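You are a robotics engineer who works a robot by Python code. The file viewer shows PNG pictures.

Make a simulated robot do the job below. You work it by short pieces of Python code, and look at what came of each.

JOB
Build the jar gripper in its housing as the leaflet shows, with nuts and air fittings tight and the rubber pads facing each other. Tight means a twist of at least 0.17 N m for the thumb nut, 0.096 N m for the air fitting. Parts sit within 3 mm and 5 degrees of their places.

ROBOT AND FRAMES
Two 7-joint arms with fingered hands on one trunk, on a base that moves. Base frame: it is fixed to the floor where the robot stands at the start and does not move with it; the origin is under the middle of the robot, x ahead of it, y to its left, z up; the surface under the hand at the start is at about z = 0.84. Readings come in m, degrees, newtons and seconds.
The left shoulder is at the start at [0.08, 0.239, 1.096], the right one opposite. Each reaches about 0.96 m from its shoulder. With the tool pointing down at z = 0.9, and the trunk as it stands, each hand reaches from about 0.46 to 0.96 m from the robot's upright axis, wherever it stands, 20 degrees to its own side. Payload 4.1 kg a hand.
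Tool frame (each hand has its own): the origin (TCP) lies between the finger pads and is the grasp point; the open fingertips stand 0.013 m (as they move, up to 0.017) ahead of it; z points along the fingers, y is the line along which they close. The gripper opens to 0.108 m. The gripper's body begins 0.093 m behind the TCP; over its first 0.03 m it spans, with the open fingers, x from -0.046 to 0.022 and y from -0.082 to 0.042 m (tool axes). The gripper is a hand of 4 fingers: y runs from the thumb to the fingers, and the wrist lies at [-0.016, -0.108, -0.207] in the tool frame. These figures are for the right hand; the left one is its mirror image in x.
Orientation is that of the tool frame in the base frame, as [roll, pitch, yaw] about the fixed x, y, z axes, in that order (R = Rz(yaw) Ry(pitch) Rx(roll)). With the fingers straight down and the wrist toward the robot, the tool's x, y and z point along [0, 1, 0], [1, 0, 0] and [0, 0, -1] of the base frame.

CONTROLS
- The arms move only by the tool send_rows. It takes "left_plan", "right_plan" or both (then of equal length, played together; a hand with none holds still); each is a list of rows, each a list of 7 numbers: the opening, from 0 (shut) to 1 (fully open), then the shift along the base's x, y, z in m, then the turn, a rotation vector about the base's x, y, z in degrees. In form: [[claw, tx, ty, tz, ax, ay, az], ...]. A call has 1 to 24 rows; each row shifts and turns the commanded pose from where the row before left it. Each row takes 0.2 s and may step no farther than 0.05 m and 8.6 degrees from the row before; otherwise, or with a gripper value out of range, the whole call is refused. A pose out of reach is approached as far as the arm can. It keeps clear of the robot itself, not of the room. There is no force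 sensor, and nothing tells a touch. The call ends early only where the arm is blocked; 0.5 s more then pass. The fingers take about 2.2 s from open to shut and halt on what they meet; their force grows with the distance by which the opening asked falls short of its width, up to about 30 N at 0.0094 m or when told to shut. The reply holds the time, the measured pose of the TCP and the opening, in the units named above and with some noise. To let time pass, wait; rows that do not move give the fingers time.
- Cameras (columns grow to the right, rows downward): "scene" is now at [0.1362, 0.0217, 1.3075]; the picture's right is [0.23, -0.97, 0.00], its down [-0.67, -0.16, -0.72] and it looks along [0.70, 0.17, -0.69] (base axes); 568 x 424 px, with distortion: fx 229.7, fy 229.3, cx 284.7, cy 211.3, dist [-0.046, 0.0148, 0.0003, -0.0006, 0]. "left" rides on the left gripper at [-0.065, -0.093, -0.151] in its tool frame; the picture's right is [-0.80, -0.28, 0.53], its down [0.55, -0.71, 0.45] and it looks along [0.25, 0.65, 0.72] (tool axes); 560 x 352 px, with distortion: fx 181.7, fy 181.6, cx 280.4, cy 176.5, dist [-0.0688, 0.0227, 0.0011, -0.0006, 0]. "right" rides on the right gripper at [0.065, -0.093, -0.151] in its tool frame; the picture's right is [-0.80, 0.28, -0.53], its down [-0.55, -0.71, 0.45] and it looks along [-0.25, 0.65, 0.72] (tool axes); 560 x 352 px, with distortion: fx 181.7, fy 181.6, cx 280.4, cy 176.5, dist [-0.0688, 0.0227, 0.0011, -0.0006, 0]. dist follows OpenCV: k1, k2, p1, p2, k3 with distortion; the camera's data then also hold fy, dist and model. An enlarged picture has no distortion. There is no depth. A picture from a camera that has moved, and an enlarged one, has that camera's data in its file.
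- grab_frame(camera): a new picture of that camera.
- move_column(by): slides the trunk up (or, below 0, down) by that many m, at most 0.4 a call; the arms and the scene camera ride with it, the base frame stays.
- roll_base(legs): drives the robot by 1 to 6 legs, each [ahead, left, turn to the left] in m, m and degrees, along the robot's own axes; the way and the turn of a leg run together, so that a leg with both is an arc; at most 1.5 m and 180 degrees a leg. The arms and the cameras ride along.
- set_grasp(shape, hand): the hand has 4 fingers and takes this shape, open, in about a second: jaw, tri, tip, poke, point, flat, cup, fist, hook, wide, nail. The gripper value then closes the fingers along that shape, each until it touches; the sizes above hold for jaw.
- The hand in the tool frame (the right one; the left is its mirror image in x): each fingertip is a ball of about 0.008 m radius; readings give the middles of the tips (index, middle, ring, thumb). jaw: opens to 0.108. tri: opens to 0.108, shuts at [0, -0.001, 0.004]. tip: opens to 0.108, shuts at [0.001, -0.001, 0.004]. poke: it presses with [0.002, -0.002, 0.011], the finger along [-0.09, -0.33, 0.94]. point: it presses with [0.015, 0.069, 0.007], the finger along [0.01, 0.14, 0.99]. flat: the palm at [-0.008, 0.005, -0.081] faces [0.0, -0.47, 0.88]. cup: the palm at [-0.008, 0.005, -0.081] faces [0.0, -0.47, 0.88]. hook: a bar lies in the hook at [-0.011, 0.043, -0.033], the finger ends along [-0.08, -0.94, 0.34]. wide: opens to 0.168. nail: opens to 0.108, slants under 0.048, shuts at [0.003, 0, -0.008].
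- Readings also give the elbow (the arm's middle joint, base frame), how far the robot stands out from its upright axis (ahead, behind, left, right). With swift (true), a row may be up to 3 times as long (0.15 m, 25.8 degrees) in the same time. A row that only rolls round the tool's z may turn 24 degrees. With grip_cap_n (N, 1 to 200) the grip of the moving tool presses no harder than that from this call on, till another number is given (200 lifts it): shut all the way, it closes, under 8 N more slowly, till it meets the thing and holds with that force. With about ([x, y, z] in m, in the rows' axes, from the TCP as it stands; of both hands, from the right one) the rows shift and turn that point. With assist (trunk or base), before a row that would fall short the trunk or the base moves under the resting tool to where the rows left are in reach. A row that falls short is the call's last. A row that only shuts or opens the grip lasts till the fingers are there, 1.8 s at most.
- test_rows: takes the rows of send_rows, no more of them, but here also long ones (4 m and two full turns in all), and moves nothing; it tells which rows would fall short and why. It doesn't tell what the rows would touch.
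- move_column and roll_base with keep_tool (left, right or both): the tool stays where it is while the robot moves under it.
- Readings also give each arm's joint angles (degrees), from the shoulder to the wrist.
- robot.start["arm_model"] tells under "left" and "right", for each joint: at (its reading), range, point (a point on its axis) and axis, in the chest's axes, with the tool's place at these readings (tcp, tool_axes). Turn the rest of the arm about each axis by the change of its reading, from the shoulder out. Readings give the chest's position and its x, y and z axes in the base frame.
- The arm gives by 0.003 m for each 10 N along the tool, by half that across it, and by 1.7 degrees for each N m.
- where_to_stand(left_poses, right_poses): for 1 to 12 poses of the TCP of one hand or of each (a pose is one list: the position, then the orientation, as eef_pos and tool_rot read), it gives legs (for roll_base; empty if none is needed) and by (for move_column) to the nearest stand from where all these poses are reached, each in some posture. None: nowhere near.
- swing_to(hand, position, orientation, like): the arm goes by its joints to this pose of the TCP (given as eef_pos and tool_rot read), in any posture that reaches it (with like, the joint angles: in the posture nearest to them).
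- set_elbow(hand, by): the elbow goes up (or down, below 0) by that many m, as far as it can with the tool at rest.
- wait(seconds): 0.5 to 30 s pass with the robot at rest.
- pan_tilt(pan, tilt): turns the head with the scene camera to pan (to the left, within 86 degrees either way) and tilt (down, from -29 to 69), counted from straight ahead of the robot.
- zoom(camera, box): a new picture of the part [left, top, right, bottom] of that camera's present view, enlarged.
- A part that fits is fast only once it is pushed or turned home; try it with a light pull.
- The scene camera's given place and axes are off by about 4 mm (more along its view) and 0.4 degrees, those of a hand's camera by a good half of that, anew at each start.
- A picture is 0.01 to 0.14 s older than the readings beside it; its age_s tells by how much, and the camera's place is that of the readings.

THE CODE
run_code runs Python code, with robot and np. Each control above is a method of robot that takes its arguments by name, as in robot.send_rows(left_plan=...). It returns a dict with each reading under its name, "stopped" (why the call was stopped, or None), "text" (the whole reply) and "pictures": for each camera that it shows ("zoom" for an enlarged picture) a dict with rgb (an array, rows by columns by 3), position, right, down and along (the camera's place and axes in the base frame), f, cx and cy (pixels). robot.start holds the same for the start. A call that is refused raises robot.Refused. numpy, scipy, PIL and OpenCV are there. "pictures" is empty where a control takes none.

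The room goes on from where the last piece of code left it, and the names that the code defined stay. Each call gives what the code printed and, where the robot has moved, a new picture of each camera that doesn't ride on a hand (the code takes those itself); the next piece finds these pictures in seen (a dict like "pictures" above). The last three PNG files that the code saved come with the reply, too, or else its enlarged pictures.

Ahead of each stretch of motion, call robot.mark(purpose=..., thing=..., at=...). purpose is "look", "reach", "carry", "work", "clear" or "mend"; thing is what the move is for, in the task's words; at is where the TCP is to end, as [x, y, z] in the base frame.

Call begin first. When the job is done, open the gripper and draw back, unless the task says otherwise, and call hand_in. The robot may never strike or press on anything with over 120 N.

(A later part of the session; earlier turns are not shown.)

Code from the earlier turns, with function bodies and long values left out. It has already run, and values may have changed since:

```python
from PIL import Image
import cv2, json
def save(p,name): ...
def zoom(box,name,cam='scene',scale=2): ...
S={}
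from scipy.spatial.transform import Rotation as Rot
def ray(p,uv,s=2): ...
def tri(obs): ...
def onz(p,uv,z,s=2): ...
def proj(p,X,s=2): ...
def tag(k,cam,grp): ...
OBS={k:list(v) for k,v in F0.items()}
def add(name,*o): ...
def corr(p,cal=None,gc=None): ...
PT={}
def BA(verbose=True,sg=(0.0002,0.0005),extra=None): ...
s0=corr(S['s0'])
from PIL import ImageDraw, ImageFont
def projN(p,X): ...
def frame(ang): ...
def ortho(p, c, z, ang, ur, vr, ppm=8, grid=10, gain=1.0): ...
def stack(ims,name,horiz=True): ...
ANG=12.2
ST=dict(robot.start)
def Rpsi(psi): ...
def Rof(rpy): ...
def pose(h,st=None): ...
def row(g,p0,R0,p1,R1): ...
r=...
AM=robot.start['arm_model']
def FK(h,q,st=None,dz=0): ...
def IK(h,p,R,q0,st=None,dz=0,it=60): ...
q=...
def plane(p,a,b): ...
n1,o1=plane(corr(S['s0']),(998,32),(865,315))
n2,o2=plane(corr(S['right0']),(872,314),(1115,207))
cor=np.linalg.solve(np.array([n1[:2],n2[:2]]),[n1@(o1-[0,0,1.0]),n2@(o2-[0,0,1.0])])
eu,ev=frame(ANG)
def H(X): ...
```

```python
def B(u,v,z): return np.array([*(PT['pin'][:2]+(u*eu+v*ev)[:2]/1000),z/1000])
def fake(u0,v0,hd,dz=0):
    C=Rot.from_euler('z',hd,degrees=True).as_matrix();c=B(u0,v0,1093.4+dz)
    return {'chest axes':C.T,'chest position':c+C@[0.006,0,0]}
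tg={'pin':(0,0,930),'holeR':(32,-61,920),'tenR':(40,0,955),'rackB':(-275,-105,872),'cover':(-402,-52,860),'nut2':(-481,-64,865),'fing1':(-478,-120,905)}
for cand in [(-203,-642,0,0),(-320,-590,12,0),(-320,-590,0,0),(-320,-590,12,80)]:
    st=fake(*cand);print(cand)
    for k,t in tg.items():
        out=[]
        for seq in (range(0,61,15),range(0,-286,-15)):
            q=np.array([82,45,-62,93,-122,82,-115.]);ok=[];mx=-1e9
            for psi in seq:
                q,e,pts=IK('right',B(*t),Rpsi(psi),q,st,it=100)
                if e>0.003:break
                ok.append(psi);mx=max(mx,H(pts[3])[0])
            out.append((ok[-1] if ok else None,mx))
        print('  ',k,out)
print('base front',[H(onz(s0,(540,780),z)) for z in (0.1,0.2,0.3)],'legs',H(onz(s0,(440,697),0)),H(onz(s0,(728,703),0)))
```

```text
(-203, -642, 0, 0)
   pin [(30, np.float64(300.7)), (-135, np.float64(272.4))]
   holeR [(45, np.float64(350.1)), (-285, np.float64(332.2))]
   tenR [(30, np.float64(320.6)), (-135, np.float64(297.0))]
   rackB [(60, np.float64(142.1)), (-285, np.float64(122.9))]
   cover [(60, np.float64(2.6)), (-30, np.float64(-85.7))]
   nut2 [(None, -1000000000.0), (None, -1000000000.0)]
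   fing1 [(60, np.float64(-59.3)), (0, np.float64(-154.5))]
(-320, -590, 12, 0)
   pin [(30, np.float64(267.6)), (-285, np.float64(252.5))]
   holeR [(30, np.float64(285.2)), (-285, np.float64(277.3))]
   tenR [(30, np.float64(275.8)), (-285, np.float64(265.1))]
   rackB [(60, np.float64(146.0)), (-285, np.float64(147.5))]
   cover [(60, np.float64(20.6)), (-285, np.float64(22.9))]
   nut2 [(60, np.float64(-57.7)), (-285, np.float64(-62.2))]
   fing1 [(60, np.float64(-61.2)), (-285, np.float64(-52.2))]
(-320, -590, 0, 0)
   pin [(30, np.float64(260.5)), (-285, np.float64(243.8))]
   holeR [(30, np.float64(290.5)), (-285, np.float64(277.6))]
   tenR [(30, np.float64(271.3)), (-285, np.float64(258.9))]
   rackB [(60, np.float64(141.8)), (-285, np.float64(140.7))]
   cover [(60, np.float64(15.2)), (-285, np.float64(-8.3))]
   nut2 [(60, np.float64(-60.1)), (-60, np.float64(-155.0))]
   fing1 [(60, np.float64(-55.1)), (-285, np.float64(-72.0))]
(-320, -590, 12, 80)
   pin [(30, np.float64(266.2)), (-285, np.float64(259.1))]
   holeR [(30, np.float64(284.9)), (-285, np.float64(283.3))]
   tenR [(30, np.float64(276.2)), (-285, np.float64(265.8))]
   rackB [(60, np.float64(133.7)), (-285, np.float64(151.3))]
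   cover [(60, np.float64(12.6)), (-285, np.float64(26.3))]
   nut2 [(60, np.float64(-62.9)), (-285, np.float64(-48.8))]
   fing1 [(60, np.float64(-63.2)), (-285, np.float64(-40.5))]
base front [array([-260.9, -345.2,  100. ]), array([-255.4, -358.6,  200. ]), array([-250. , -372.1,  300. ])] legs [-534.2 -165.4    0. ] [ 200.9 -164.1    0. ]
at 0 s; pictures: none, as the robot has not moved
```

```python
def upd(r,show=True,h='right'):
    for k,v in r.items():
        if k not in('pictures','text'):ST[k]=v
    if show:
        p,R=pose(h);print('t',ST.get('time'),'stop',r.get('stopped'),'H',H(p),'rot',ST[h+'_tool_rot'],'psi',round(np.degrees(np.arctan2(R[1,1],R[0,1])),1),'w',ST[h+'_grip_width'],'elbow',H(ST[h+'_elbow']),'q',ST[h+'_joint angles'])
        print('  tips',(1000*np.array(ST[h+'_fingertips'])).round(1).tolist())
    return r
robot.mark(purpose='reach',thing='gear: stand square to the table, elbow clear of the wall',at=B(-323,66,1133).round(3).tolist())
r=upd(robot.roll_base(legs=[[0.043,0.132,12]]));print(r['text'])
robot.mark(purpose='look',thing='mat and housing',at=list(ST['right_eef_pos']))
r=upd(robot.pan_tilt(pan=-12,tilt=46));print(r['text'])
```

```text
t 2.0 stop None H [-318.7   65.  1133.2] rot [-179.9, 0.2, 101.9] psi 11.9 w 0.1077 elbow [  -1.2 -141.  1239.1] q [101.0, 40.3, -55.8, 82.0, -109.9, 96.6, -120.7]
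  tips [[9.0, 60.6, 3.5], [-9.6, 61.7, 4.1], [-28.2, 61.3, 0.2], [-7.4, -61.3, 1.9]]
time: 2.0
left_eef_pos: [0.4352, 0.6678, 1.1]
left_tool_rot: [-179.8, 0.0, 101.9]
left_grip_width: 0.1076
left_shape: jaw
left_fingertips: [[-0.009, 0.0618, 0.0038], [0.0102, 0.0626, 0.0045], [0.0274, 0.0627, 0.0], [0.0073, -0.061, 0.0015]]
left_joint angles: [26.4, 89.5, 10.7, 127.5, 86.5, -91.5, 44.4]
left_elbow: [0.0546, 0.7682, 1.1226]
right_eef_pos: [0.6667, 0.2628, 1.1332]
right_tool_rot: [-179.9, 0.2, 101.9]
right_grip_width: 0.1077
right_shape: jaw
right_fingertips: [[0.009, 0.0606, 0.0035], [-0.0096, 0.0617, 0.0041], [-0.0282, 0.0613, 0.0002], [-0.0074, -0.0613, 0.0019]]
right_joint angles: [101.0, 40.3, -55.8, 82.0, -109.9, 96.6, -120.7]
right_elbow: [0.5324, -0.091, 1.2391]
trunk travel left (down, up): [-0.6, 0.34]
robot x, y, heading: [0.0303, 0.1357, 12.0]
stands out: [0.731, 0.289, 0.689, 0.404]
chest position: [0.0323, 0.1388, 1.0935]
chest axes: [[0.9787, 0.2055, -0.0036], [-0.2055, 0.9787, -0.001], [0.0033, 0.0017, 1.0]]
head pan, tilt: [13.5, 43.3]
t 3.3 stop None H [-317.5   64.2 1133.7] rot [-179.9, 0.2, 101.9] psi 11.9 w 0.1077 elbow [  -1.2 -141.  1239.1] q [101.0, 40.3, -55.8, 81.9, -109.9, 96.6, -120.7]
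  tips [[9.0, 60.6, 3.5], [-9.6, 61.7, 4.1], [-28.2, 61.3, 0.2], [-7.4, -61.3, 1.9]]
time: 3.3
left_eef_pos: [0.4359, 0.6705, 1.1002]
left_tool_rot: [-179.8, 0.1, 101.9]
left_grip_width: 0.1076
left_shape: jaw
left_fingertips: [[-0.009, 0.0618, 0.0038], [0.0102, 0.0626, 0.0045], [0.0274, 0.0627, 0.0], [0.0073, -0.061, 0.0015]]
left_joint angles: [26.3, 89.4, 10.8, 127.4, 86.5, -91.5, 44.3]
left_elbow: [0.0546, 0.7682, 1.1226]
right_eef_pos: [0.6661, 0.2615, 1.1337]
right_tool_rot: [-179.9, 0.2, 101.9]
right_grip_width: 0.1077
right_shape: jaw
right_fingertips: [[0.009, 0.0606, 0.0035], [-0.0096, 0.0617, 0.0041], [-0.0282, 0.0613, 0.0002], [-0.0074, -0.0613, 0.0019]]
right_joint angles: [101.0, 40.3, -55.8, 81.9, -109.9, 96.6, -120.7]
right_elbow: [0.5324, -0.091, 1.2391]
trunk travel left (down, up): [-0.6, 0.34]
robot x, y, heading: [0.0304, 0.1355, 12.0]
stands out: [0.732, 0.289, 0.69, 0.402]
chest position: [0.0324, 0.1393, 1.0935]
chest axes: [[0.9787, 0.2054, -0.0038], [-0.2054, 0.9787, -0.0016], [0.0033, 0.0024, 1.0]]
head pan, tilt: [-12.0, 46.0]
at 3 s; pictures: scene
```

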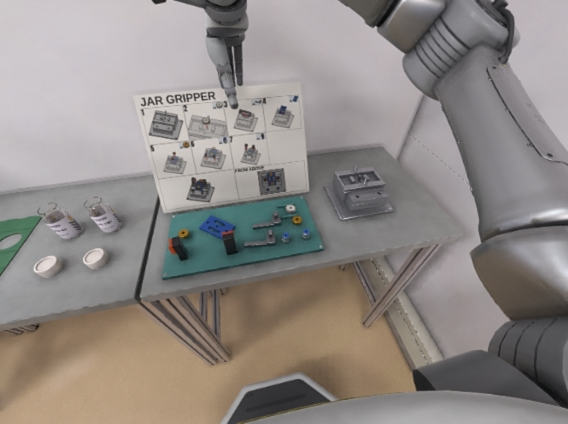

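```python
NG=[0]
def look(cam,X,half,key,grp=None,name=None,scale=2,gain=1.0):
    # enlarged picture round base point X; half = half width in native px
    f=robot.grab_frame(camera=cam)['pictures'][cam]
    c=proj(f,X,1);Hh,W=f['rgb'].shape[:2];asp=Hh/W
    hx,hy=half,half*asp
    cx=np.clip(c[0],hx,W-hx);cy=np.clip(c[1],hy,Hh-hy)
    p=robot.zoom(camera=cam,box=[float(cx-hx),float(cy-hy),float(cx+hx),float(cy+hy)])['pictures']['zoom']
    p['cam']=cam;p['grp']=grp or key;p['st']=dict(ST);S[key]=p
    if name: show(key,name,gain=gain)
    return p
def show(key,name=None,marks=None,gain=1.0,lines=None,crop=None,s=2):
    p=S[key];a=np.clip(p['rgb'].astype(float)*gain,0,255).astype(np.uint8);im=Image.fromarray(a);im=im.resize((im.width*s,im.height*s),Image.LANCZOS)
    d=ImageDraw.Draw(im);q=corr(p)
    for X in (marks or []):
        u,v=proj(q,X,s);d.line([u-5,v,u+5,v],fill=(255,0,255));d.line([u,v-5,u,v+5],fill=(255,0,255))
    for L in (lines or []):
        col=(0,255,0)
        if isinstance(L,tuple):L,col=L
        d.line([tuple(proj(q,X,s)) for X in L],fill=col)
    if crop: im=im.crop(crop)
    if name: im.save(name)
    return im
look('scene',B(0,-20,890),45,'h1','s1');look('scene',B(-235,-75,860),45,'m21','s1');look('scene',B(-430,-75,860),47,'m11','s1')
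M=list(PT.values())
show('h1','a.png',M);show('m21','b.png',M);show('m11','c.png',M)
for key,st in (('right0',robot.start),):
    p=S[key];P,R=pose('right',st);print(R.T@(p['position']-P),R.T@np.array([p['right'],p['down'],p['along']]).T)
p=robot.grab_frame(camera='right')['pictures']['right'];P,R=pose('right');print(R.T@(p['position']-P),R.T@np.array([p['right'],p['down'],p['along']]).T)
print(FK('right',ST['right_joint angles'])[0]-P,FK('right',robot.start['right_joint angles'],robot.start)[0]-pose('right',robot.start)[0])
```

```text
[ 0.0655 -0.0942 -0.1521] [[-0.7971 -0.5506 -0.2479]
 [ 0.2848 -0.705   0.6496]
 [-0.5323  0.4473  0.7187]]
[ 0.0669 -0.0918 -0.1514] [[-0.7981 -0.5492 -0.2477]
 [ 0.2838 -0.7056  0.6494]
 [-0.5314  0.448   0.719 ]]
[-0.0032 -0.0015  0.0029] [-0.0048 -0.0007  0.0031]
at 3 s; pictures: a.png, b.png, c.png
```

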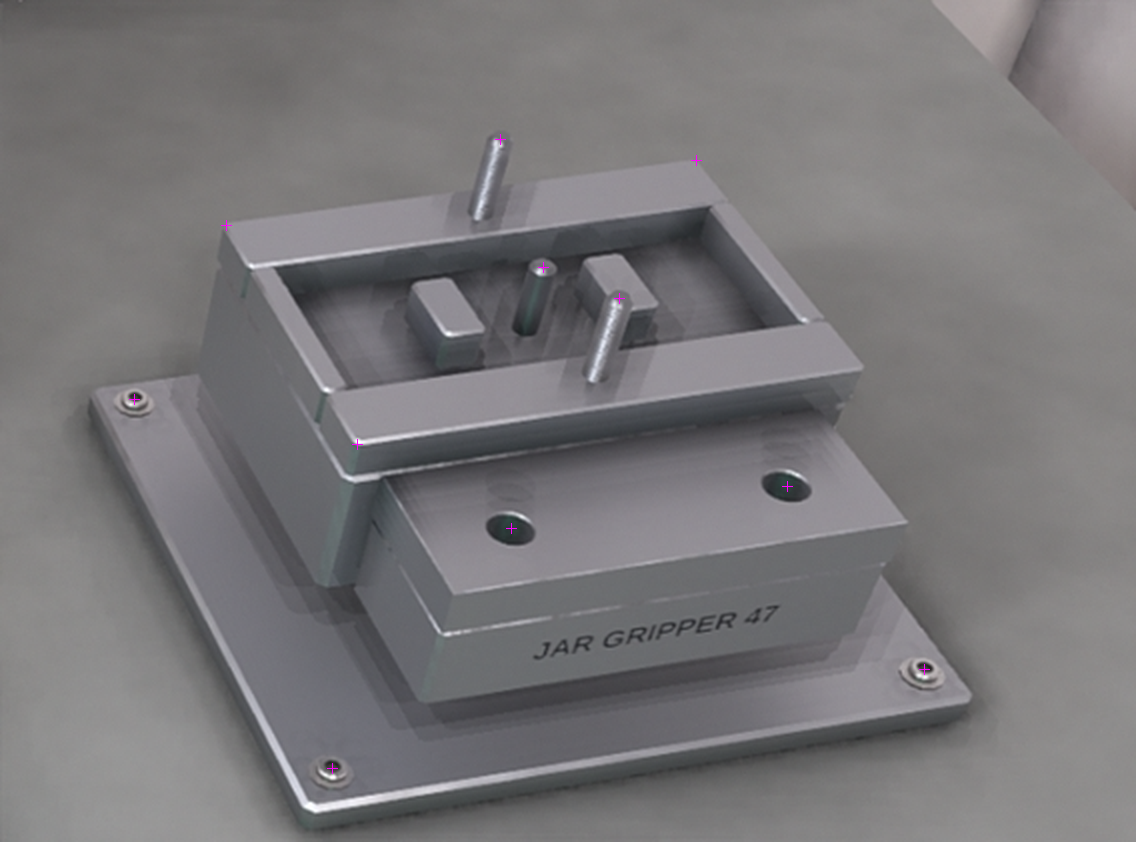

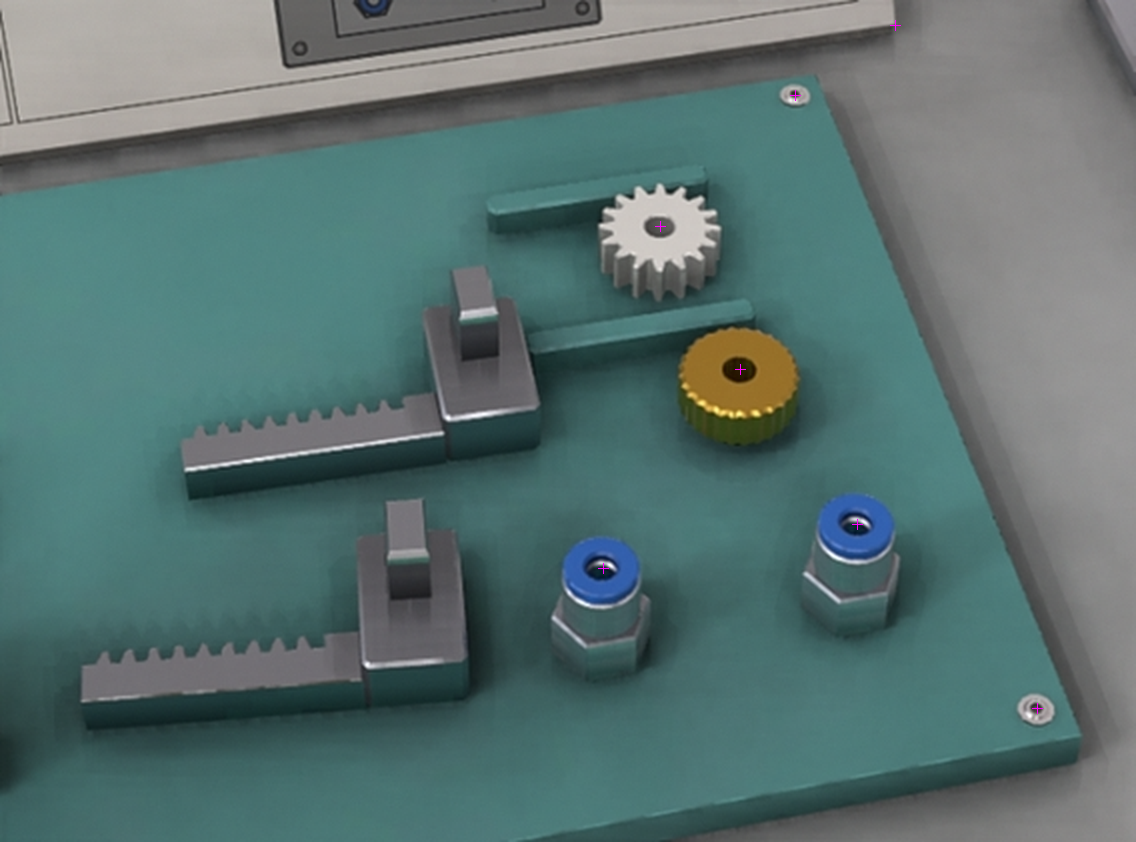

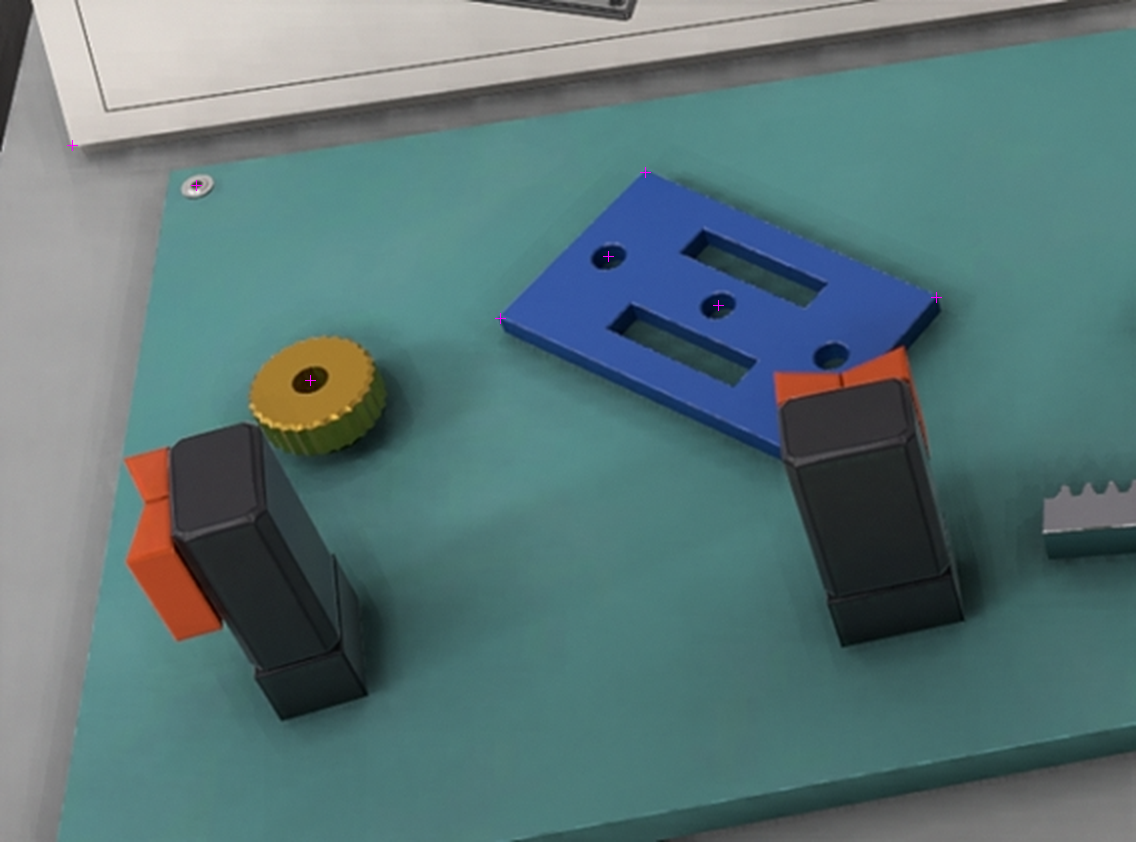

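```python
from scipy import ndimage as ndi
def snap(key,X,rad,z=None):
    # centroid of the dark round blob of radius rad (m) round X, found in a rectified view
    p=corr(S[key]);ppm=12;n=int(rad*1000*1.7*ppm)
    g=(np.arange(-n,n+1))/ppm/1000
    X=np.array(X,float)
    for it in range(3):
        U,V=np.meshgrid(g,g);W=X+U[...,None]*eu+V[...,None]*ev
        m=projN(p,W).astype(np.float32)
        if m.min()<0 or m[...,0].max()>p['rgb'].shape[1] or m[...,1].max()>p['rgb'].shape[0]: return None
        im=cv2.remap(p['rgb'].astype(np.float32).max(2),m[...,0],m[...,1],cv2.INTER_CUBIC)
        r=np.hypot(U,V);inn=np.percentile(im[r<rad*0.8],70);out=np.median(im[(r>rad*1.2)&(r<rad*1.6)])
        if out-inn<8: return None
        lab,_=ndi.label(im<(inn+out)/2);ids=lab[r<rad*0.8];ids=ids[ids>0]
        if not len(ids):return None
        mk=ndi.binary_fill_holes(lab==np.bincount(ids).argmax())
        X=X+U[mk].mean()*eu+V[mk].mean()*ev
    ra=np.sqrt(mk.sum()/np.pi)/ppm
    return proj(p,X),X,ra
RAD={'gear':.0034,'nut1':.0034,'nut2':.0034,'holeL':.005,'holeR':.005,'covH1':.0035,'covH0':.0035}
for k in ('matFR','matNR','matFL','matNL','hFL','hNL','hNR'):RAD[k]=.0012
def auto(keys,names=None,commit=True,tol=0.0025):
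    for key in keys:
        for k in (names or RAD):
            s=snap(key,PT[k],RAD[k])
            if s is None: continue
            d=s[1]-PT[k];ok=np.linalg.norm(d)<tol and abs(s[2]/RAD[k]/1000-1)<0.3
            print(key,k,'d',(1000*np.array([d@eu,d@ev])).round(2),'r',round(s[2],2),ok)
            if ok and commit:
                OBS[k]=[o for o in OBS[k] if o[0]!=key]+[(key,tuple(s[0]))]
look('right',B(-215,-60,860),60,'rm1','r1');show('rm1','a.png',M,gain=1.3)
look('right',B(-420,-20,860),70,'rm1b','r1');show('rm1b','b.png',M,gain=1.3)
f=robot.grab_frame(camera='right')['pictures']['right'];f.update(cam='right',grp='r1');S['right1']=f;show('right1','c.png',M)
auto(['h','rh','m1','m2','rm','lm','lm2','lh','h1','m21','m11','rm1','rm1b'],commit=False)
```

```text
h holeL d [-0.36 -0.57] r 4.89 True
h holeR d [-0.43 -0.64] r 4.87 True
h hFL d [0.31 0.91] r 1.48 True
h hNL d [0.19 0.5 ] r 1.57 False
h hNR d [0.33 0.35] r 1.55 True
rh holeL d [-0.15 -0.01] r 5.08 True
rh holeR d [ 2.04 -0.13] r 5.69 True
rh matFR d [-0.1   0.08] r 1.13 True
rh hFL d [0.13 0.34] r 1.43 True
rh hNL d [0.23 0.02] r 1.57 False
rh hNR d [ 0.63 -0.03] r 1.45 True
m1 nut2 d [ 0.   -0.05] r 3.48 True
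m1 covH1 d [-0.03 -0.35] r 3.55 True
m1 covH0 d [-0.2  -0.38] r 3.55 True
m1 matFL d [-0.24  0.4 ] r 1.21 True
m1 matNL d [-0.16  0.06] r 1.22 True
m2 gear d [-0.08 -0.39] r 3.34 True
m2 nut1 d [ 0.12 -0.25] r 3.48 True
m2 matFR d [0.15 0.41] r 1.19 True
m2 matNR d [ 0.11 -0.  ] r 1.21 True
rm gear d [-0.31 -0.13] r 3.25 True
rm nut1 d [-0.04  0.14] r 3.37 True
rm holeL d [-0.19  0.11] r 5.07 True
rm matFR d [-0.21  0.15] r 1.16 True
rm matNR d [ 0.06 -0.21] r 1.1 True
rm hFL d [-0.05  0.48] r 1.3 True
rm hNL d [0.12 0.12] r 1.39 True
lm gear d [-0.28 -0.23] r 3.25 True
lm nut1 d [-0.13  0.04] r 3.41 True
lm matFR d [0.26 0.16] r 1.17 True
lm2 nut2 d [-0.13  0.08] r 3.38 True
lm2 covH1 d [-0.06 -0.23] r 3.5 True
lm2 covH0 d [-0.23 -0.21] r 3.5 True
lm2 matFL d [-0.09  0.09] r 1.21 True
lm2 matNL d [-0.1  -0.27] r 1.12 True
lh hFL d [0.63 0.49] r 1.32 True
lh hNL d [0.48 0.23] r 1.5 True
h1 holeL d [-0.5  -0.14] r 4.89 True
h1 holeR d [-0.61 -0.11] r 4.9 True
h1 hFL d [0.47 1.17] r 1.48 True
h1 hNL d [0.25 0.93] r 1.57 False
h1 hNR d [0.42 0.76] r 1.52 True
m21 gear d [-0.46 -0.08] r 3.33 True
m21 nut1 d [-0.31  0.05] r 3.49 True
m21 matFR d [-0.17  0.63] r 1.19 True
m21 matNR d [-0.24  0.35] r 1.2 True
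m11 nut2 d [-0.09  0.25] r 3.47 True
m11 covH1 d [-0.05 -0.08] r 3.59 True
m11 covH0 d [-0.23 -0.06] r 3.57 True
m11 matFL d [-0.12  0.47] r 1.21 True
rm1 gear d [-0.51  1.23] r 3.36 True
rm1b covH1 d [-0.5   1.11] r 3.71 True
rm1b covH0 d [-0.58  1.21] r 3.7 True
at 3 s; pictures: a.png, b.png, c.png
```

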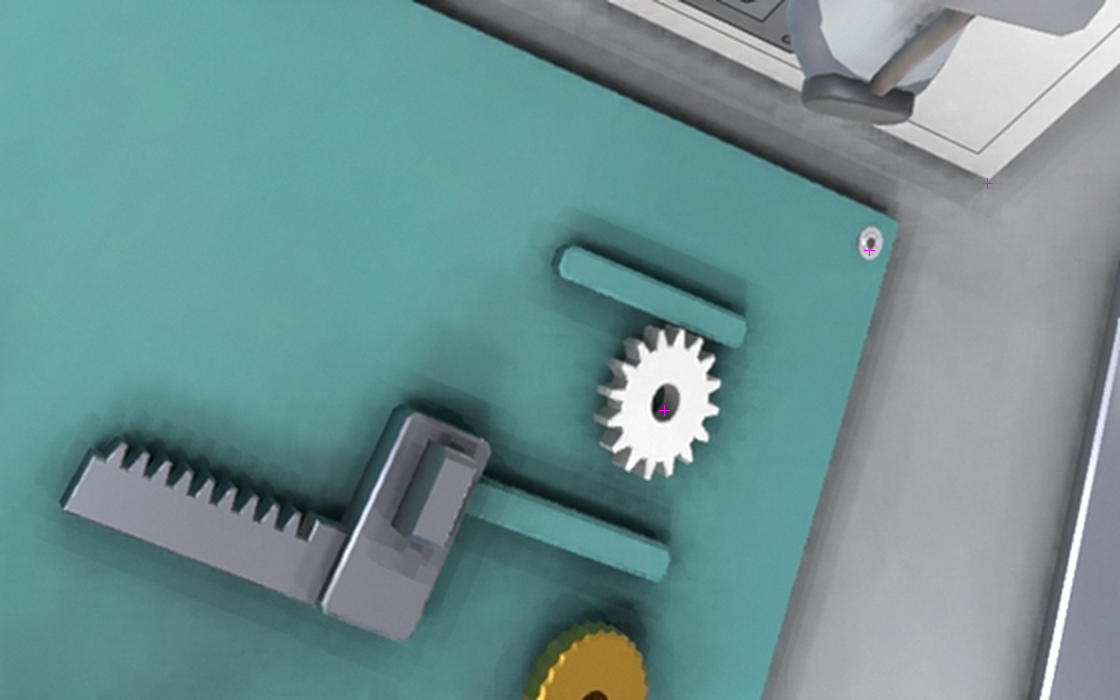

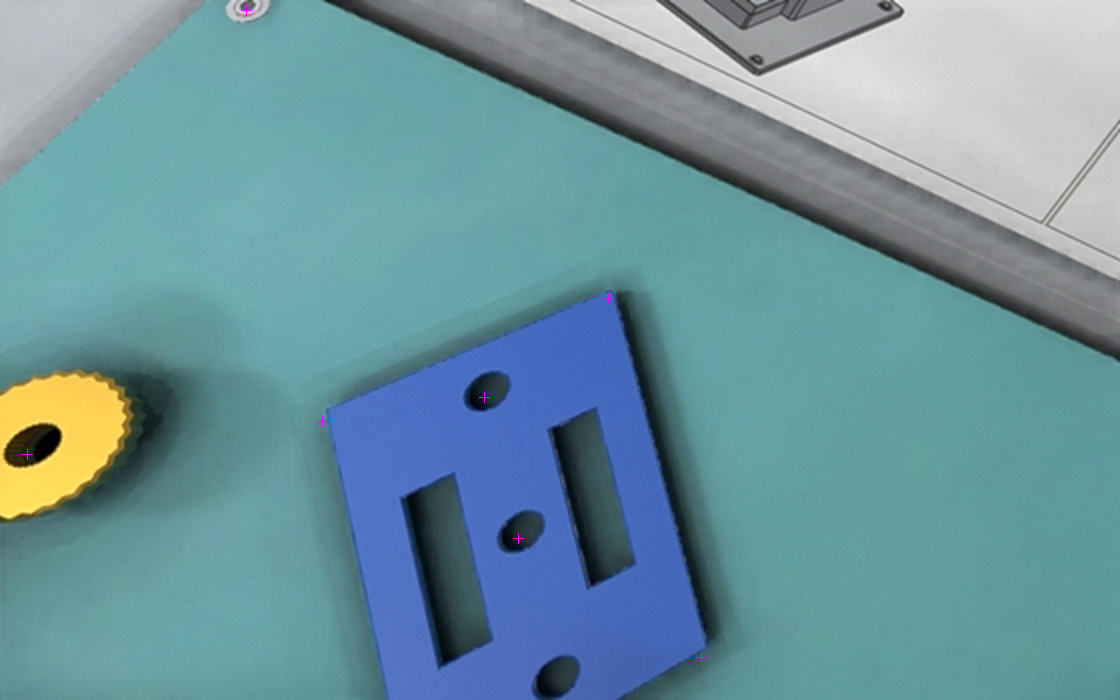

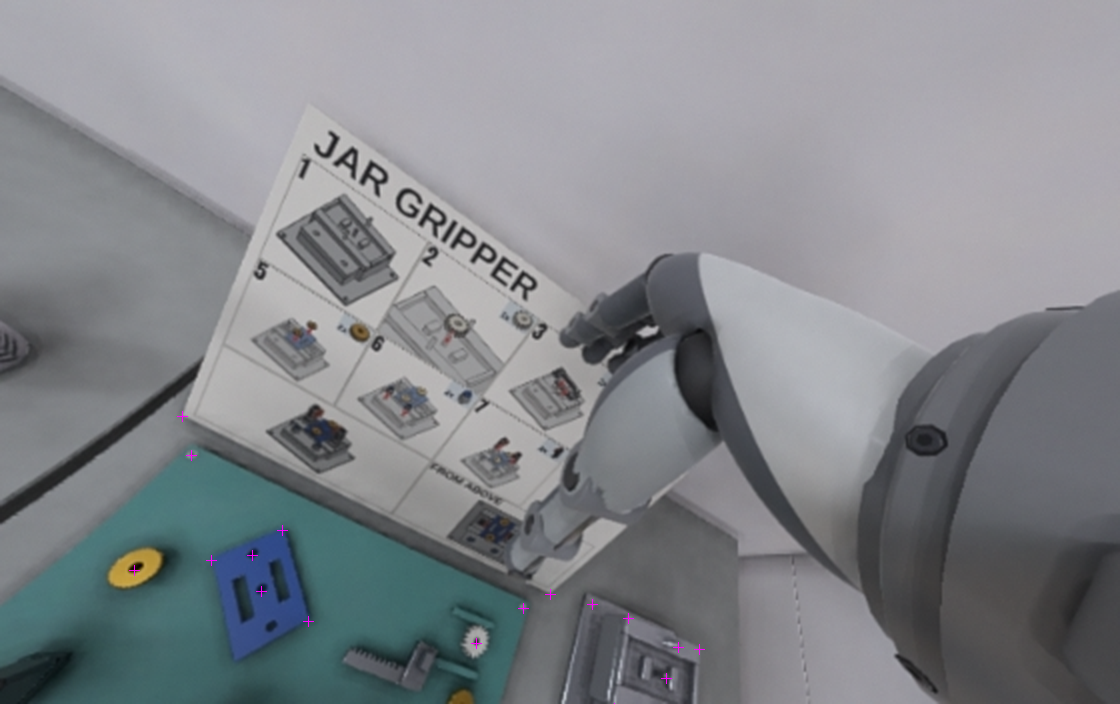

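```python
import io,contextlib
for k in ('hFL','hNL','hNR'):RAD[k]=.0015
with contextlib.redirect_stdout(io.StringIO()):
    auto(['h','rh','m1','m2','rm','lm','lm2','lh','h1','m21','m11','rm1','rm1b'])
OBS['holeR']=[o for o in OBS['holeR'] if o[0]!='rh']
add('matFR',('rm1',(871,243)));add('nut2',('rm1b',(33,444)))
add('pin',('h1',(542,267)));add('studN',('h1',(620,298)));add('studF',('h1',(499,139)))
BA(sg=(0.0003,0.0005))
# motion helpers
CMD={'right':None}
def plan(way,g0,p0,R0,step=0.04,rstep=8.0):
    rows=[]
    for w in way:
        p1,R1,g1=w[:3];n0=w[3] if len(w)>3 else 1
        rv=Rot.from_matrix(R1@R0.T).as_rotvec(degrees=True)
        n=max(n0,int(np.ceil(np.linalg.norm(p1-p0)/step-1e-9)),int(np.ceil(np.linalg.norm(rv)/rstep-1e-9)))
        for i in range(n): rows.append([float(g0+(g1-g0)*(i+1)/n)]+list(map(float,(p1-p0)/n))+list(map(float,rv/n)))
        p0,R0,g0=p1,R1,g1
    return rows,(p0,R0,g0)
def go(way,h='right',show=True,test=False,step=0.04,rstep=8.0,**kw):
    p0,R0,g0=CMD[h];rows,end=plan(way,g0,p0,R0,step,rstep)
    if test: print(len(rows),robot.test_rows(**{h+'_plan':rows[:24]})['text']);return
    for i in range(0,len(rows),24):
        r=robot.send_rows(**{h+'_plan':rows[i:i+24]},**kw);upd(r,False,h)
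        if r.get('stopped'):
            print('STOPPED',r['text']);p,R=pose(h);CMD[h]=(p,R,end[2]);return r
    CMD[h]=end
    if show: upd(r,True,h);print('  cmd',H(end[0]),'meas-cmd',(1000*(pose(h)[0]-end[0])).round(1))
    return r
MOUNT=[]
def camtool(p,st):
    P,R=pose('right',st);Rc=np.array([p['right'],p['down'],p['along']]).T
    MOUNT.append((R.T@(p['position']-P),R.T@Rc))
camtool(S['right0'],robot.start);camtool(S['right1'],ST)
CMD['right']=(np.array([0.6664,0.2622,1.1334]),Rpsi(12),1.0)
PSU=ANG-90
go([(PT['gear']+[0,0,0.06],Rpsi(PSU),0.42)],test=True)
```

```text
scene [-0.3887  1.6723 -2.3973] [-0.2772  0.1004  0.1306] sd [1.4 1.5 1.7]
left [-1.8569 -1.1289  0.6645] [ 0.34   -0.0464  0.1305] sd [1.3 1.3 1.8]
right [-0.7978  0.8779  1.0907] [-0.1098  0.0897 -0.168 ] sd [1.4 1.3 1.8]
matFR [0.6506 0.0981 0.8494] [1.7 1.3 2. ]
matNR [0.4779 0.0613 0.8494] [1.4 1.2 2. ]
gear [0.5987 0.131  0.858 ] [1.6 1.2 2. ]
nut1 [0.5514 0.1158 0.8643] [1.5 1.2 2. ]
fitL [0.494  0.1445 0.8725] [1.4 1.2 2. ]
fitR [0.5045 0.0957 0.8725] [1.5 1.2 2. ]
hFL [0.702  0.0157 0.849 ] [1.8 1.4 2.1]
hNL [ 0.5774 -0.0108  0.849 ] [1.6 1.3 2.1]
hNR [ 0.6071 -0.1501  0.849 ] [1.7 1.5 2.1]
holeL [ 0.6042 -0.0451  0.8941] [1.6 1.3 2. ]
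holeR [ 0.6176 -0.1078  0.8941] [1.7 1.4 2. ]
pin [ 0.6711 -0.0632  0.9125] [1.7 1.4 2. ]
studN [ 0.6424 -0.0697  0.9263] [1.7 1.4 2. ]
studF [ 0.7004 -0.0568  0.9264] [1.8 1.4 2. ]
railFL [0.6976 0.0027 0.9045] [1.8 1.4 2.1]
railFR [ 0.7231 -0.114   0.9044] [2.  1.5 2.1]
railNL [ 0.6204 -0.0135  0.9042] [1.6 1.3 2. ]
matFL [0.576  0.4468 0.8494] [1.7 1.5 2. ]
matNL [0.4035 0.41   0.8494] [1.4 1.3 2. ]
nut2 [0.508  0.3958 0.8644] [1.5 1.3 2. ]
covH1 [0.5499 0.3468 0.8541] [1.5 1.3 2. ]
covH0 [0.536  0.3201 0.8541] [1.5 1.2 2. ]
covA [0.5752 0.3442 0.8541] [1.6 1.3 2. ]
covB [0.5329 0.3659 0.854 ] [1.5 1.3 2. ]
covC [0.5383 0.2735 0.8541] [1.5 1.2 2. ]
leafBL [0.5931 0.4827 0.8442] [1.9 1.7 2.3]
leafBR [0.6819 0.0718 0.8431] [1.8 1.4 2.2]
big []
grp {'l0': (np.float64(0.06), np.float64(0.006)), 'r0': (np.float64(0.17), np.float64(0.013)), 'r1': (np.float64(0.18), np.float64(0.013)), 's0': (np.float64(0.06), np.float64(0.005)), 's1': (np.float64(0.07), np.float64(0.004))}
12 every row is in reach
right fingertips at the last pose, as now bent (base frame): [[0.62, 0.073, 0.916], [0.601, 0.068, 0.916], [0.584, 0.064, 0.92], [0.578, 0.189, 0.918]]
at 3 s; pictures: scene
```

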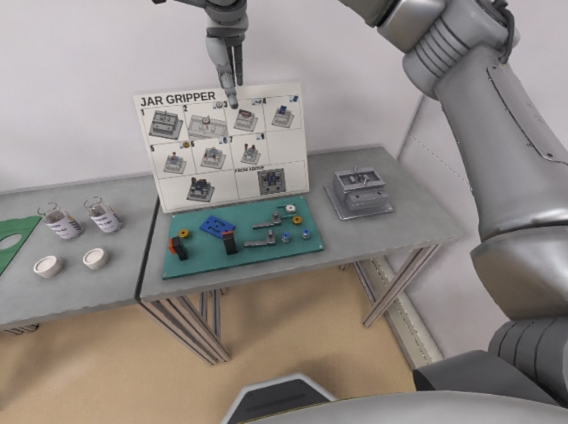

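```python
robot.mark(purpose='reach',thing='gear',at=PT['gear'].round(4).tolist())
upd(robot.set_grasp(shape='tip',hand='right'))
go([(PT['gear']+[0,0,0.05],Rpsi(PSU),0.38)])
M=list(PT.values())
look('right',PT['gear']+[0,0,0.02],55,'r2','r2');show('r2','a.png',M,gain=1.2)
look('scene',PT['gear']+[0,0,0.03],45,'s2','s2');show('s2','b.png',M)
f=robot.grab_frame(camera='right')['pictures']['right'];f.update(cam='right',grp='r2');S['right2']=f;show('right2','c.png',M)
camtool(f,ST);print([m[0] for m in MOUNT])
```

```text
t 4.2 stop None H [-318.5   63.7 1133.7] rot [-179.9, 0.2, 101.9] psi 11.9 w 0.1 elbow [  -2.2 -141.4 1239.1] q [101.0, 40.3, -55.8, 81.9, -109.9, 96.6, -120.7]
  tips [[1.5, 61.2, 2.8], [-10.4, -2.9, -45.2], [-26.5, -8.7, -56.8], [-7.4, -61.3, 1.9]]
t 7.8 stop None H [-206.6  -30.8  907.4] rot [-179.9, 0.1, 12.1] psi -77.9 w 0.0386 elbow [ -27.4 -141.2 1255.9] q [108.3, 38.0, -105.1, 91.9, -80.7, 99.5, -22.7]
  tips [[0.3, 28.5, 4.6], [-9.4, -3.1, -50.3], [-26.9, -7.7, -60.8], [-2.0, -29.6, 2.8]]
  cmd [-205.1  -29.6  908. ] meas-cmd [-1.4  1.2 -0.6]
[array([ 0.0655, -0.0942, -0.1521]), array([ 0.0669, -0.0918, -0.1514]), array([ 0.0662, -0.0921, -0.1515])]
at 8 s; pictures: scene, a.png, b.png, c.png
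```

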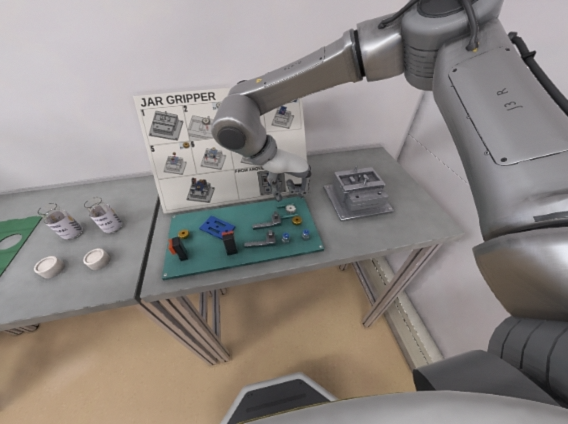

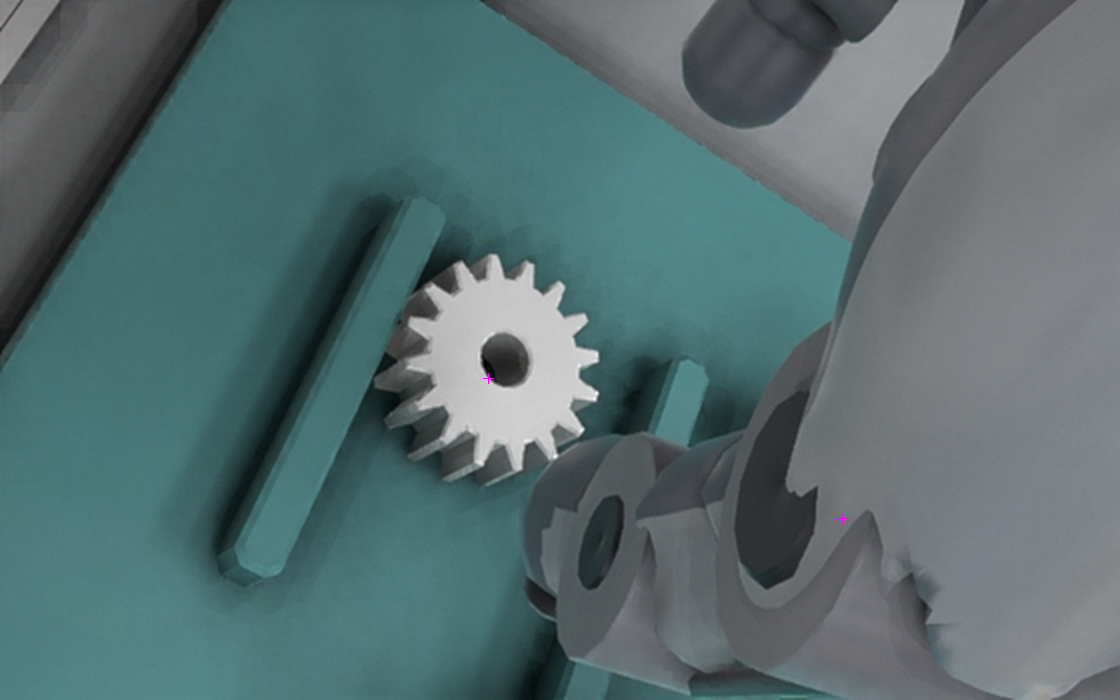

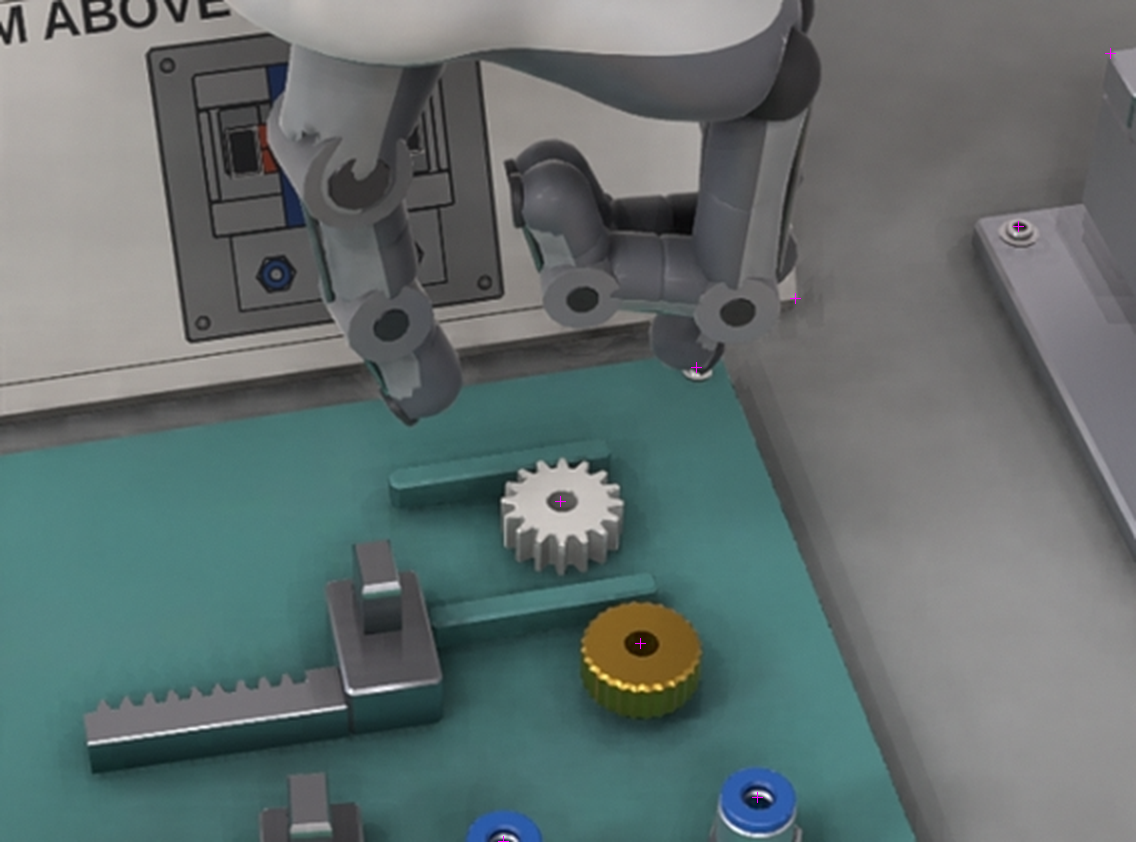

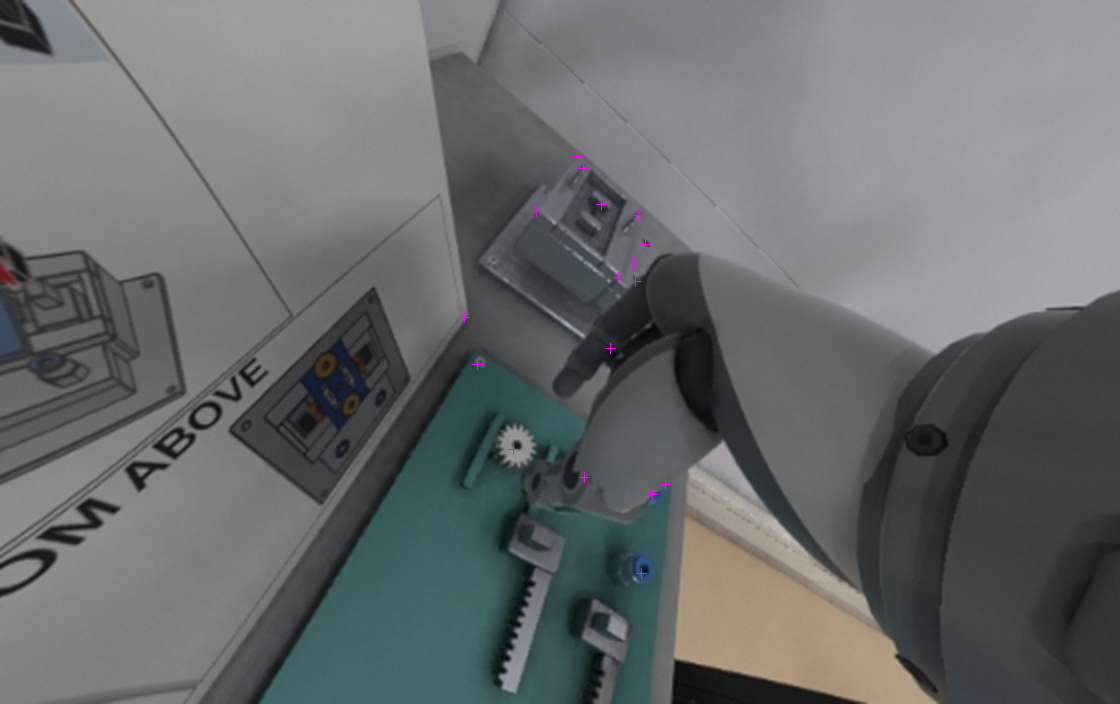

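```python
look('right',B(-20,0,890),47,'r2h','r2');show('r2h','a.png',M,gain=1.4)
look('right',B(-260,-90,865),70,'r2r','r2');show('r2r','b.png',M,gain=1.3)
look('right',B(-160,10,865),47,'r2m','r2');show('r2m','c.png',M,gain=1.3)
print(S['s2']['position'],S['h1']['position'],S['s2']['along'],S['h1']['along'])
```

```text
[0.1634 0.1496 1.3049] [0.1635 0.1496 1.3037] [ 0.6928 -0.0034 -0.7211] [ 0.6928 -0.0033 -0.7211]
at 8 s; pictures: a.png, b.png, c.png
```

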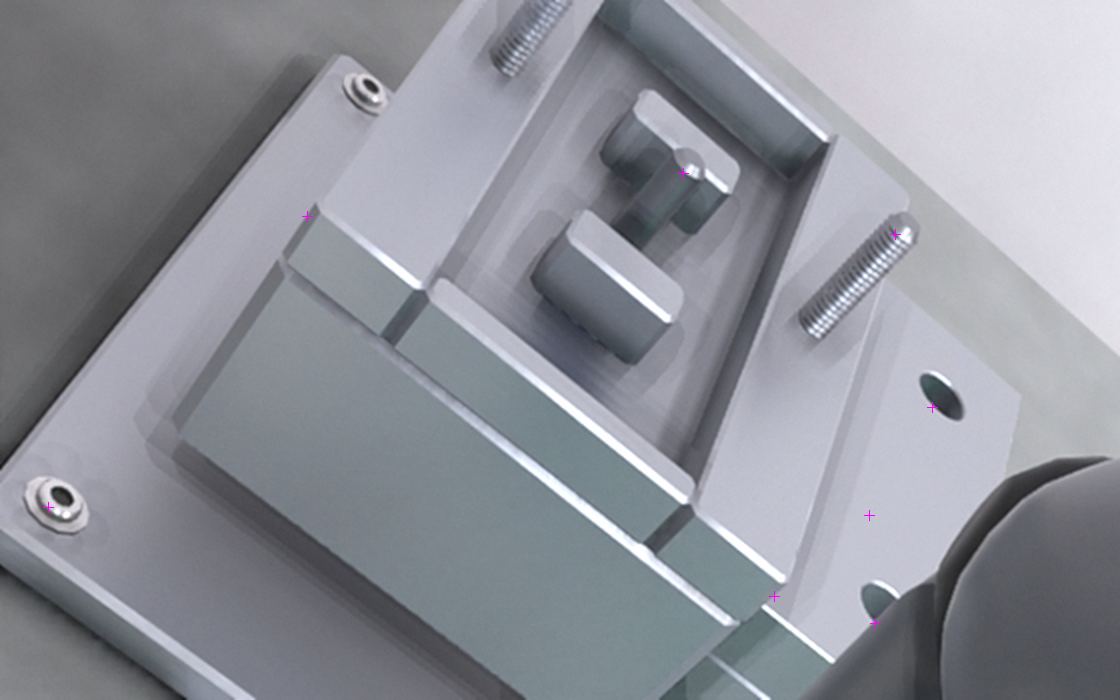

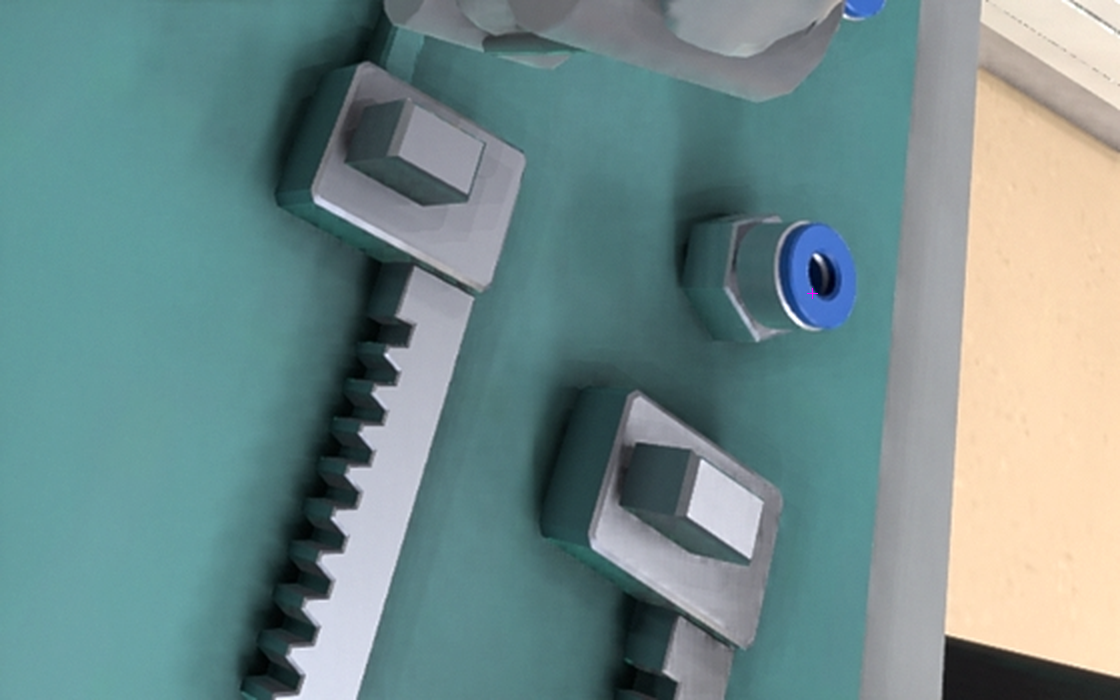

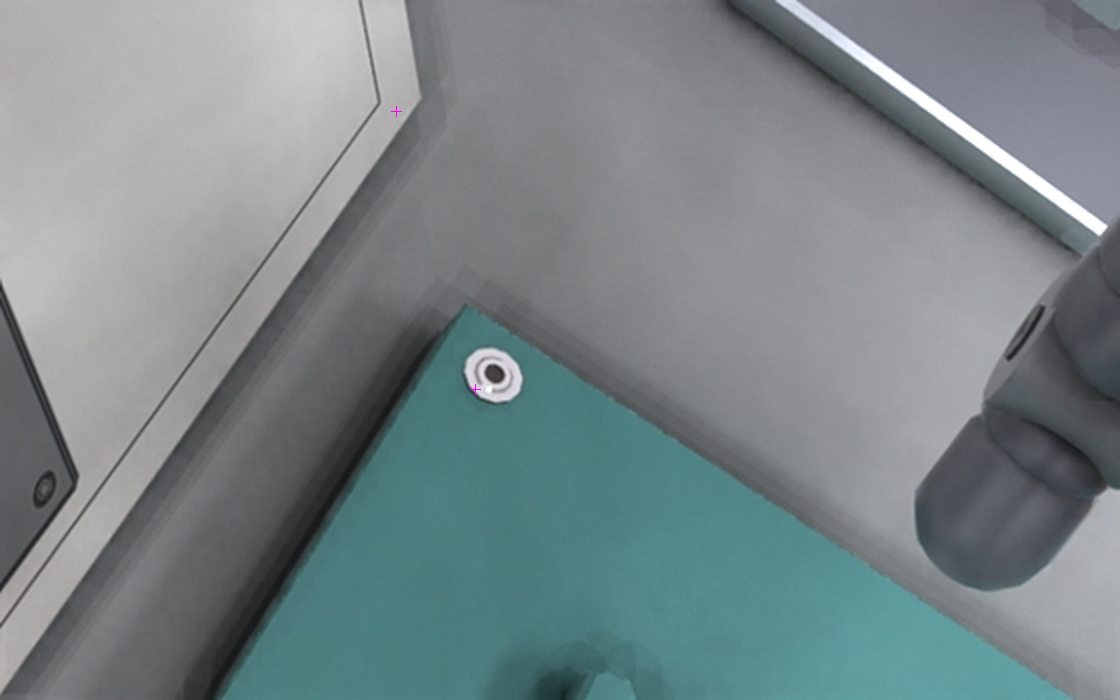

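```python
add('hFL',('r2h',(63,496)));add('holeR',('r2h',(942,396)));add('pin',('r2h',(690,160)));add('studN',('r2h',(904,223)))
add('matFR',('r2m',(494,373)));add('fitL',('r2r',(825,274)));add('gear',('r2',(505,359)));add('leafBR',('r2m',(419,99)))
add('fitL',('m21',(602,568)));add('fitR',('m21',(856,524)))
for k in ('railFL','railFR','railNL'):OBS.pop(k);PT.pop(k)
BA(sg=(0.0003,0.0005))
auto(['r2','s2'],['gear','nut1','hFL'])
# where the fingertips project with this calibration
def tool_from_cam(p):
    Rc=np.array([p['right'],p['down'],p['along']]).T
    t=np.mean([m[0] for m in MOUNT],0);Rm=Rot.from_matrix([m[1] for m in MOUNT]).mean().as_matrix()
    R=Rc@Rm.T;return p['position']-R@t,R
def circ(c,r,n=48,a=None,b=None):
    a=eu if a is None else a;b=ev if b is None else b
    return [np.array(c)+r*(np.cos(t)*a+np.sin(t)*b) for t in np.linspace(0,2*np.pi,n+1)]
def ball(key,c,r):
    d=c-corr(S[key])['position'];d/=np.linalg.norm(d);a=np.cross(d,[0,0,1.]);a/=np.linalg.norm(a);return circ(c,r,a=a,b=np.cross(d,a))
P,R=tool_from_cam(S['r2']);print(H(P),P-CMD['right'][0])
T=[P+R@t for t in np.array(ST['right_fingertips'])]
show('r2','a.png',[PT['gear']],gain=1.2,lines=[ball('r2',T[i],0.008) for i in (0,3)])
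show('s2','b.png',[PT['gear']],gain=1.2,lines=[ball('s2',T[i],0.008) for i in (0,3)])
```

```text
scene [ 0.1893  2.111  -3.0342] [-0.3131  0.1219  0.1627] sd [1.2 1.5 1.4]
left [-0.6753 -1.5228 -0.4014] [0.2764 0.0437 0.1762] sd [1.1 1.1 1.5]
right [0.5795 3.3012 0.4506] [-0.1407 -0.0376 -0.024 ] sd [1.  0.9 1.2]
matFR [0.6482 0.0971 0.8504] [0.5 0.5 1.7]
matNR [0.476  0.0605 0.8505] [0.6 0.5 1.7]
gear [0.5966 0.1299 0.859 ] [0.5 0.4 1.7]
nut1 [0.5494 0.1148 0.8654] [0.5 0.5 1.7]
fitL [0.492  0.1435 0.8737] [0.6 0.5 1.7]
fitR [0.5025 0.0947 0.8736] [0.6 0.5 1.7]
hFL [0.6993 0.0149 0.85  ] [0.5 0.5 1.7]
hNL [ 0.5751 -0.0115  0.8501] [0.6 0.5 1.7]
hNR [ 0.6046 -0.1503  0.8501] [0.7 0.7 1.7]
holeL [ 0.6018 -0.0457  0.8951] [0.6 0.6 1.7]
holeR [ 0.6151 -0.1082  0.8951] [0.7 0.7 1.7]
pin [ 0.669  -0.064   0.9131] [0.6 0.6 1.7]
studN [ 0.6401 -0.0703  0.927 ] [0.6 0.6 1.7]
studF [ 0.6979 -0.0575  0.9271] [0.7 0.6 1.7]
matFL [0.5741 0.4449 0.8505] [0.7 0.6 1.7]
matNL [0.402  0.4084 0.8505] [0.7 0.7 1.7]
nut2 [0.5063 0.3942 0.8654] [0.6 0.5 1.7]
covH1 [0.548  0.3452 0.8551] [0.6 0.5 1.7]
covH0 [0.5341 0.3186 0.8551] [0.6 0.5 1.7]
covA [0.5733 0.3426 0.8552] [0.6 0.5 1.7]
covB [0.5311 0.3642 0.8551] [0.7 0.6 1.7]
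covC [0.5364 0.2721 0.8551] [0.6 0.5 1.7]
leafBL [0.5911 0.4807 0.8453] [1.1 1.  2. ]
leafBR [0.6789 0.071  0.8446] [0.5 0.6 1.8]
big []
grp {'l0': (np.float64(0.04), np.float64(0.005)), 'r0': (np.float64(0.23), np.float64(0.019)), 'r1': (np.float64(0.19), np.float64(0.013)), 'r2': (np.float64(0.12), np.float64(0.019)), 's0': (np.float64(0.18), np.float64(0.008)), 's1': (np.float64(0.19), np.float64(0.009))}
r2 gear d [-0.09 -0.03] r 3.31 True
s2 gear d [-0.11  0.06] r 3.34 True
s2 nut1 d [-0.17  0.1 ] r 3.51 True
s2 hFL d [-0.2  -0.08] r 1.67 True
[-206.2  -29.   907.5] [-0.0016  0.0004 -0.0006]
at 8 s; pictures: a.png, b.png
```

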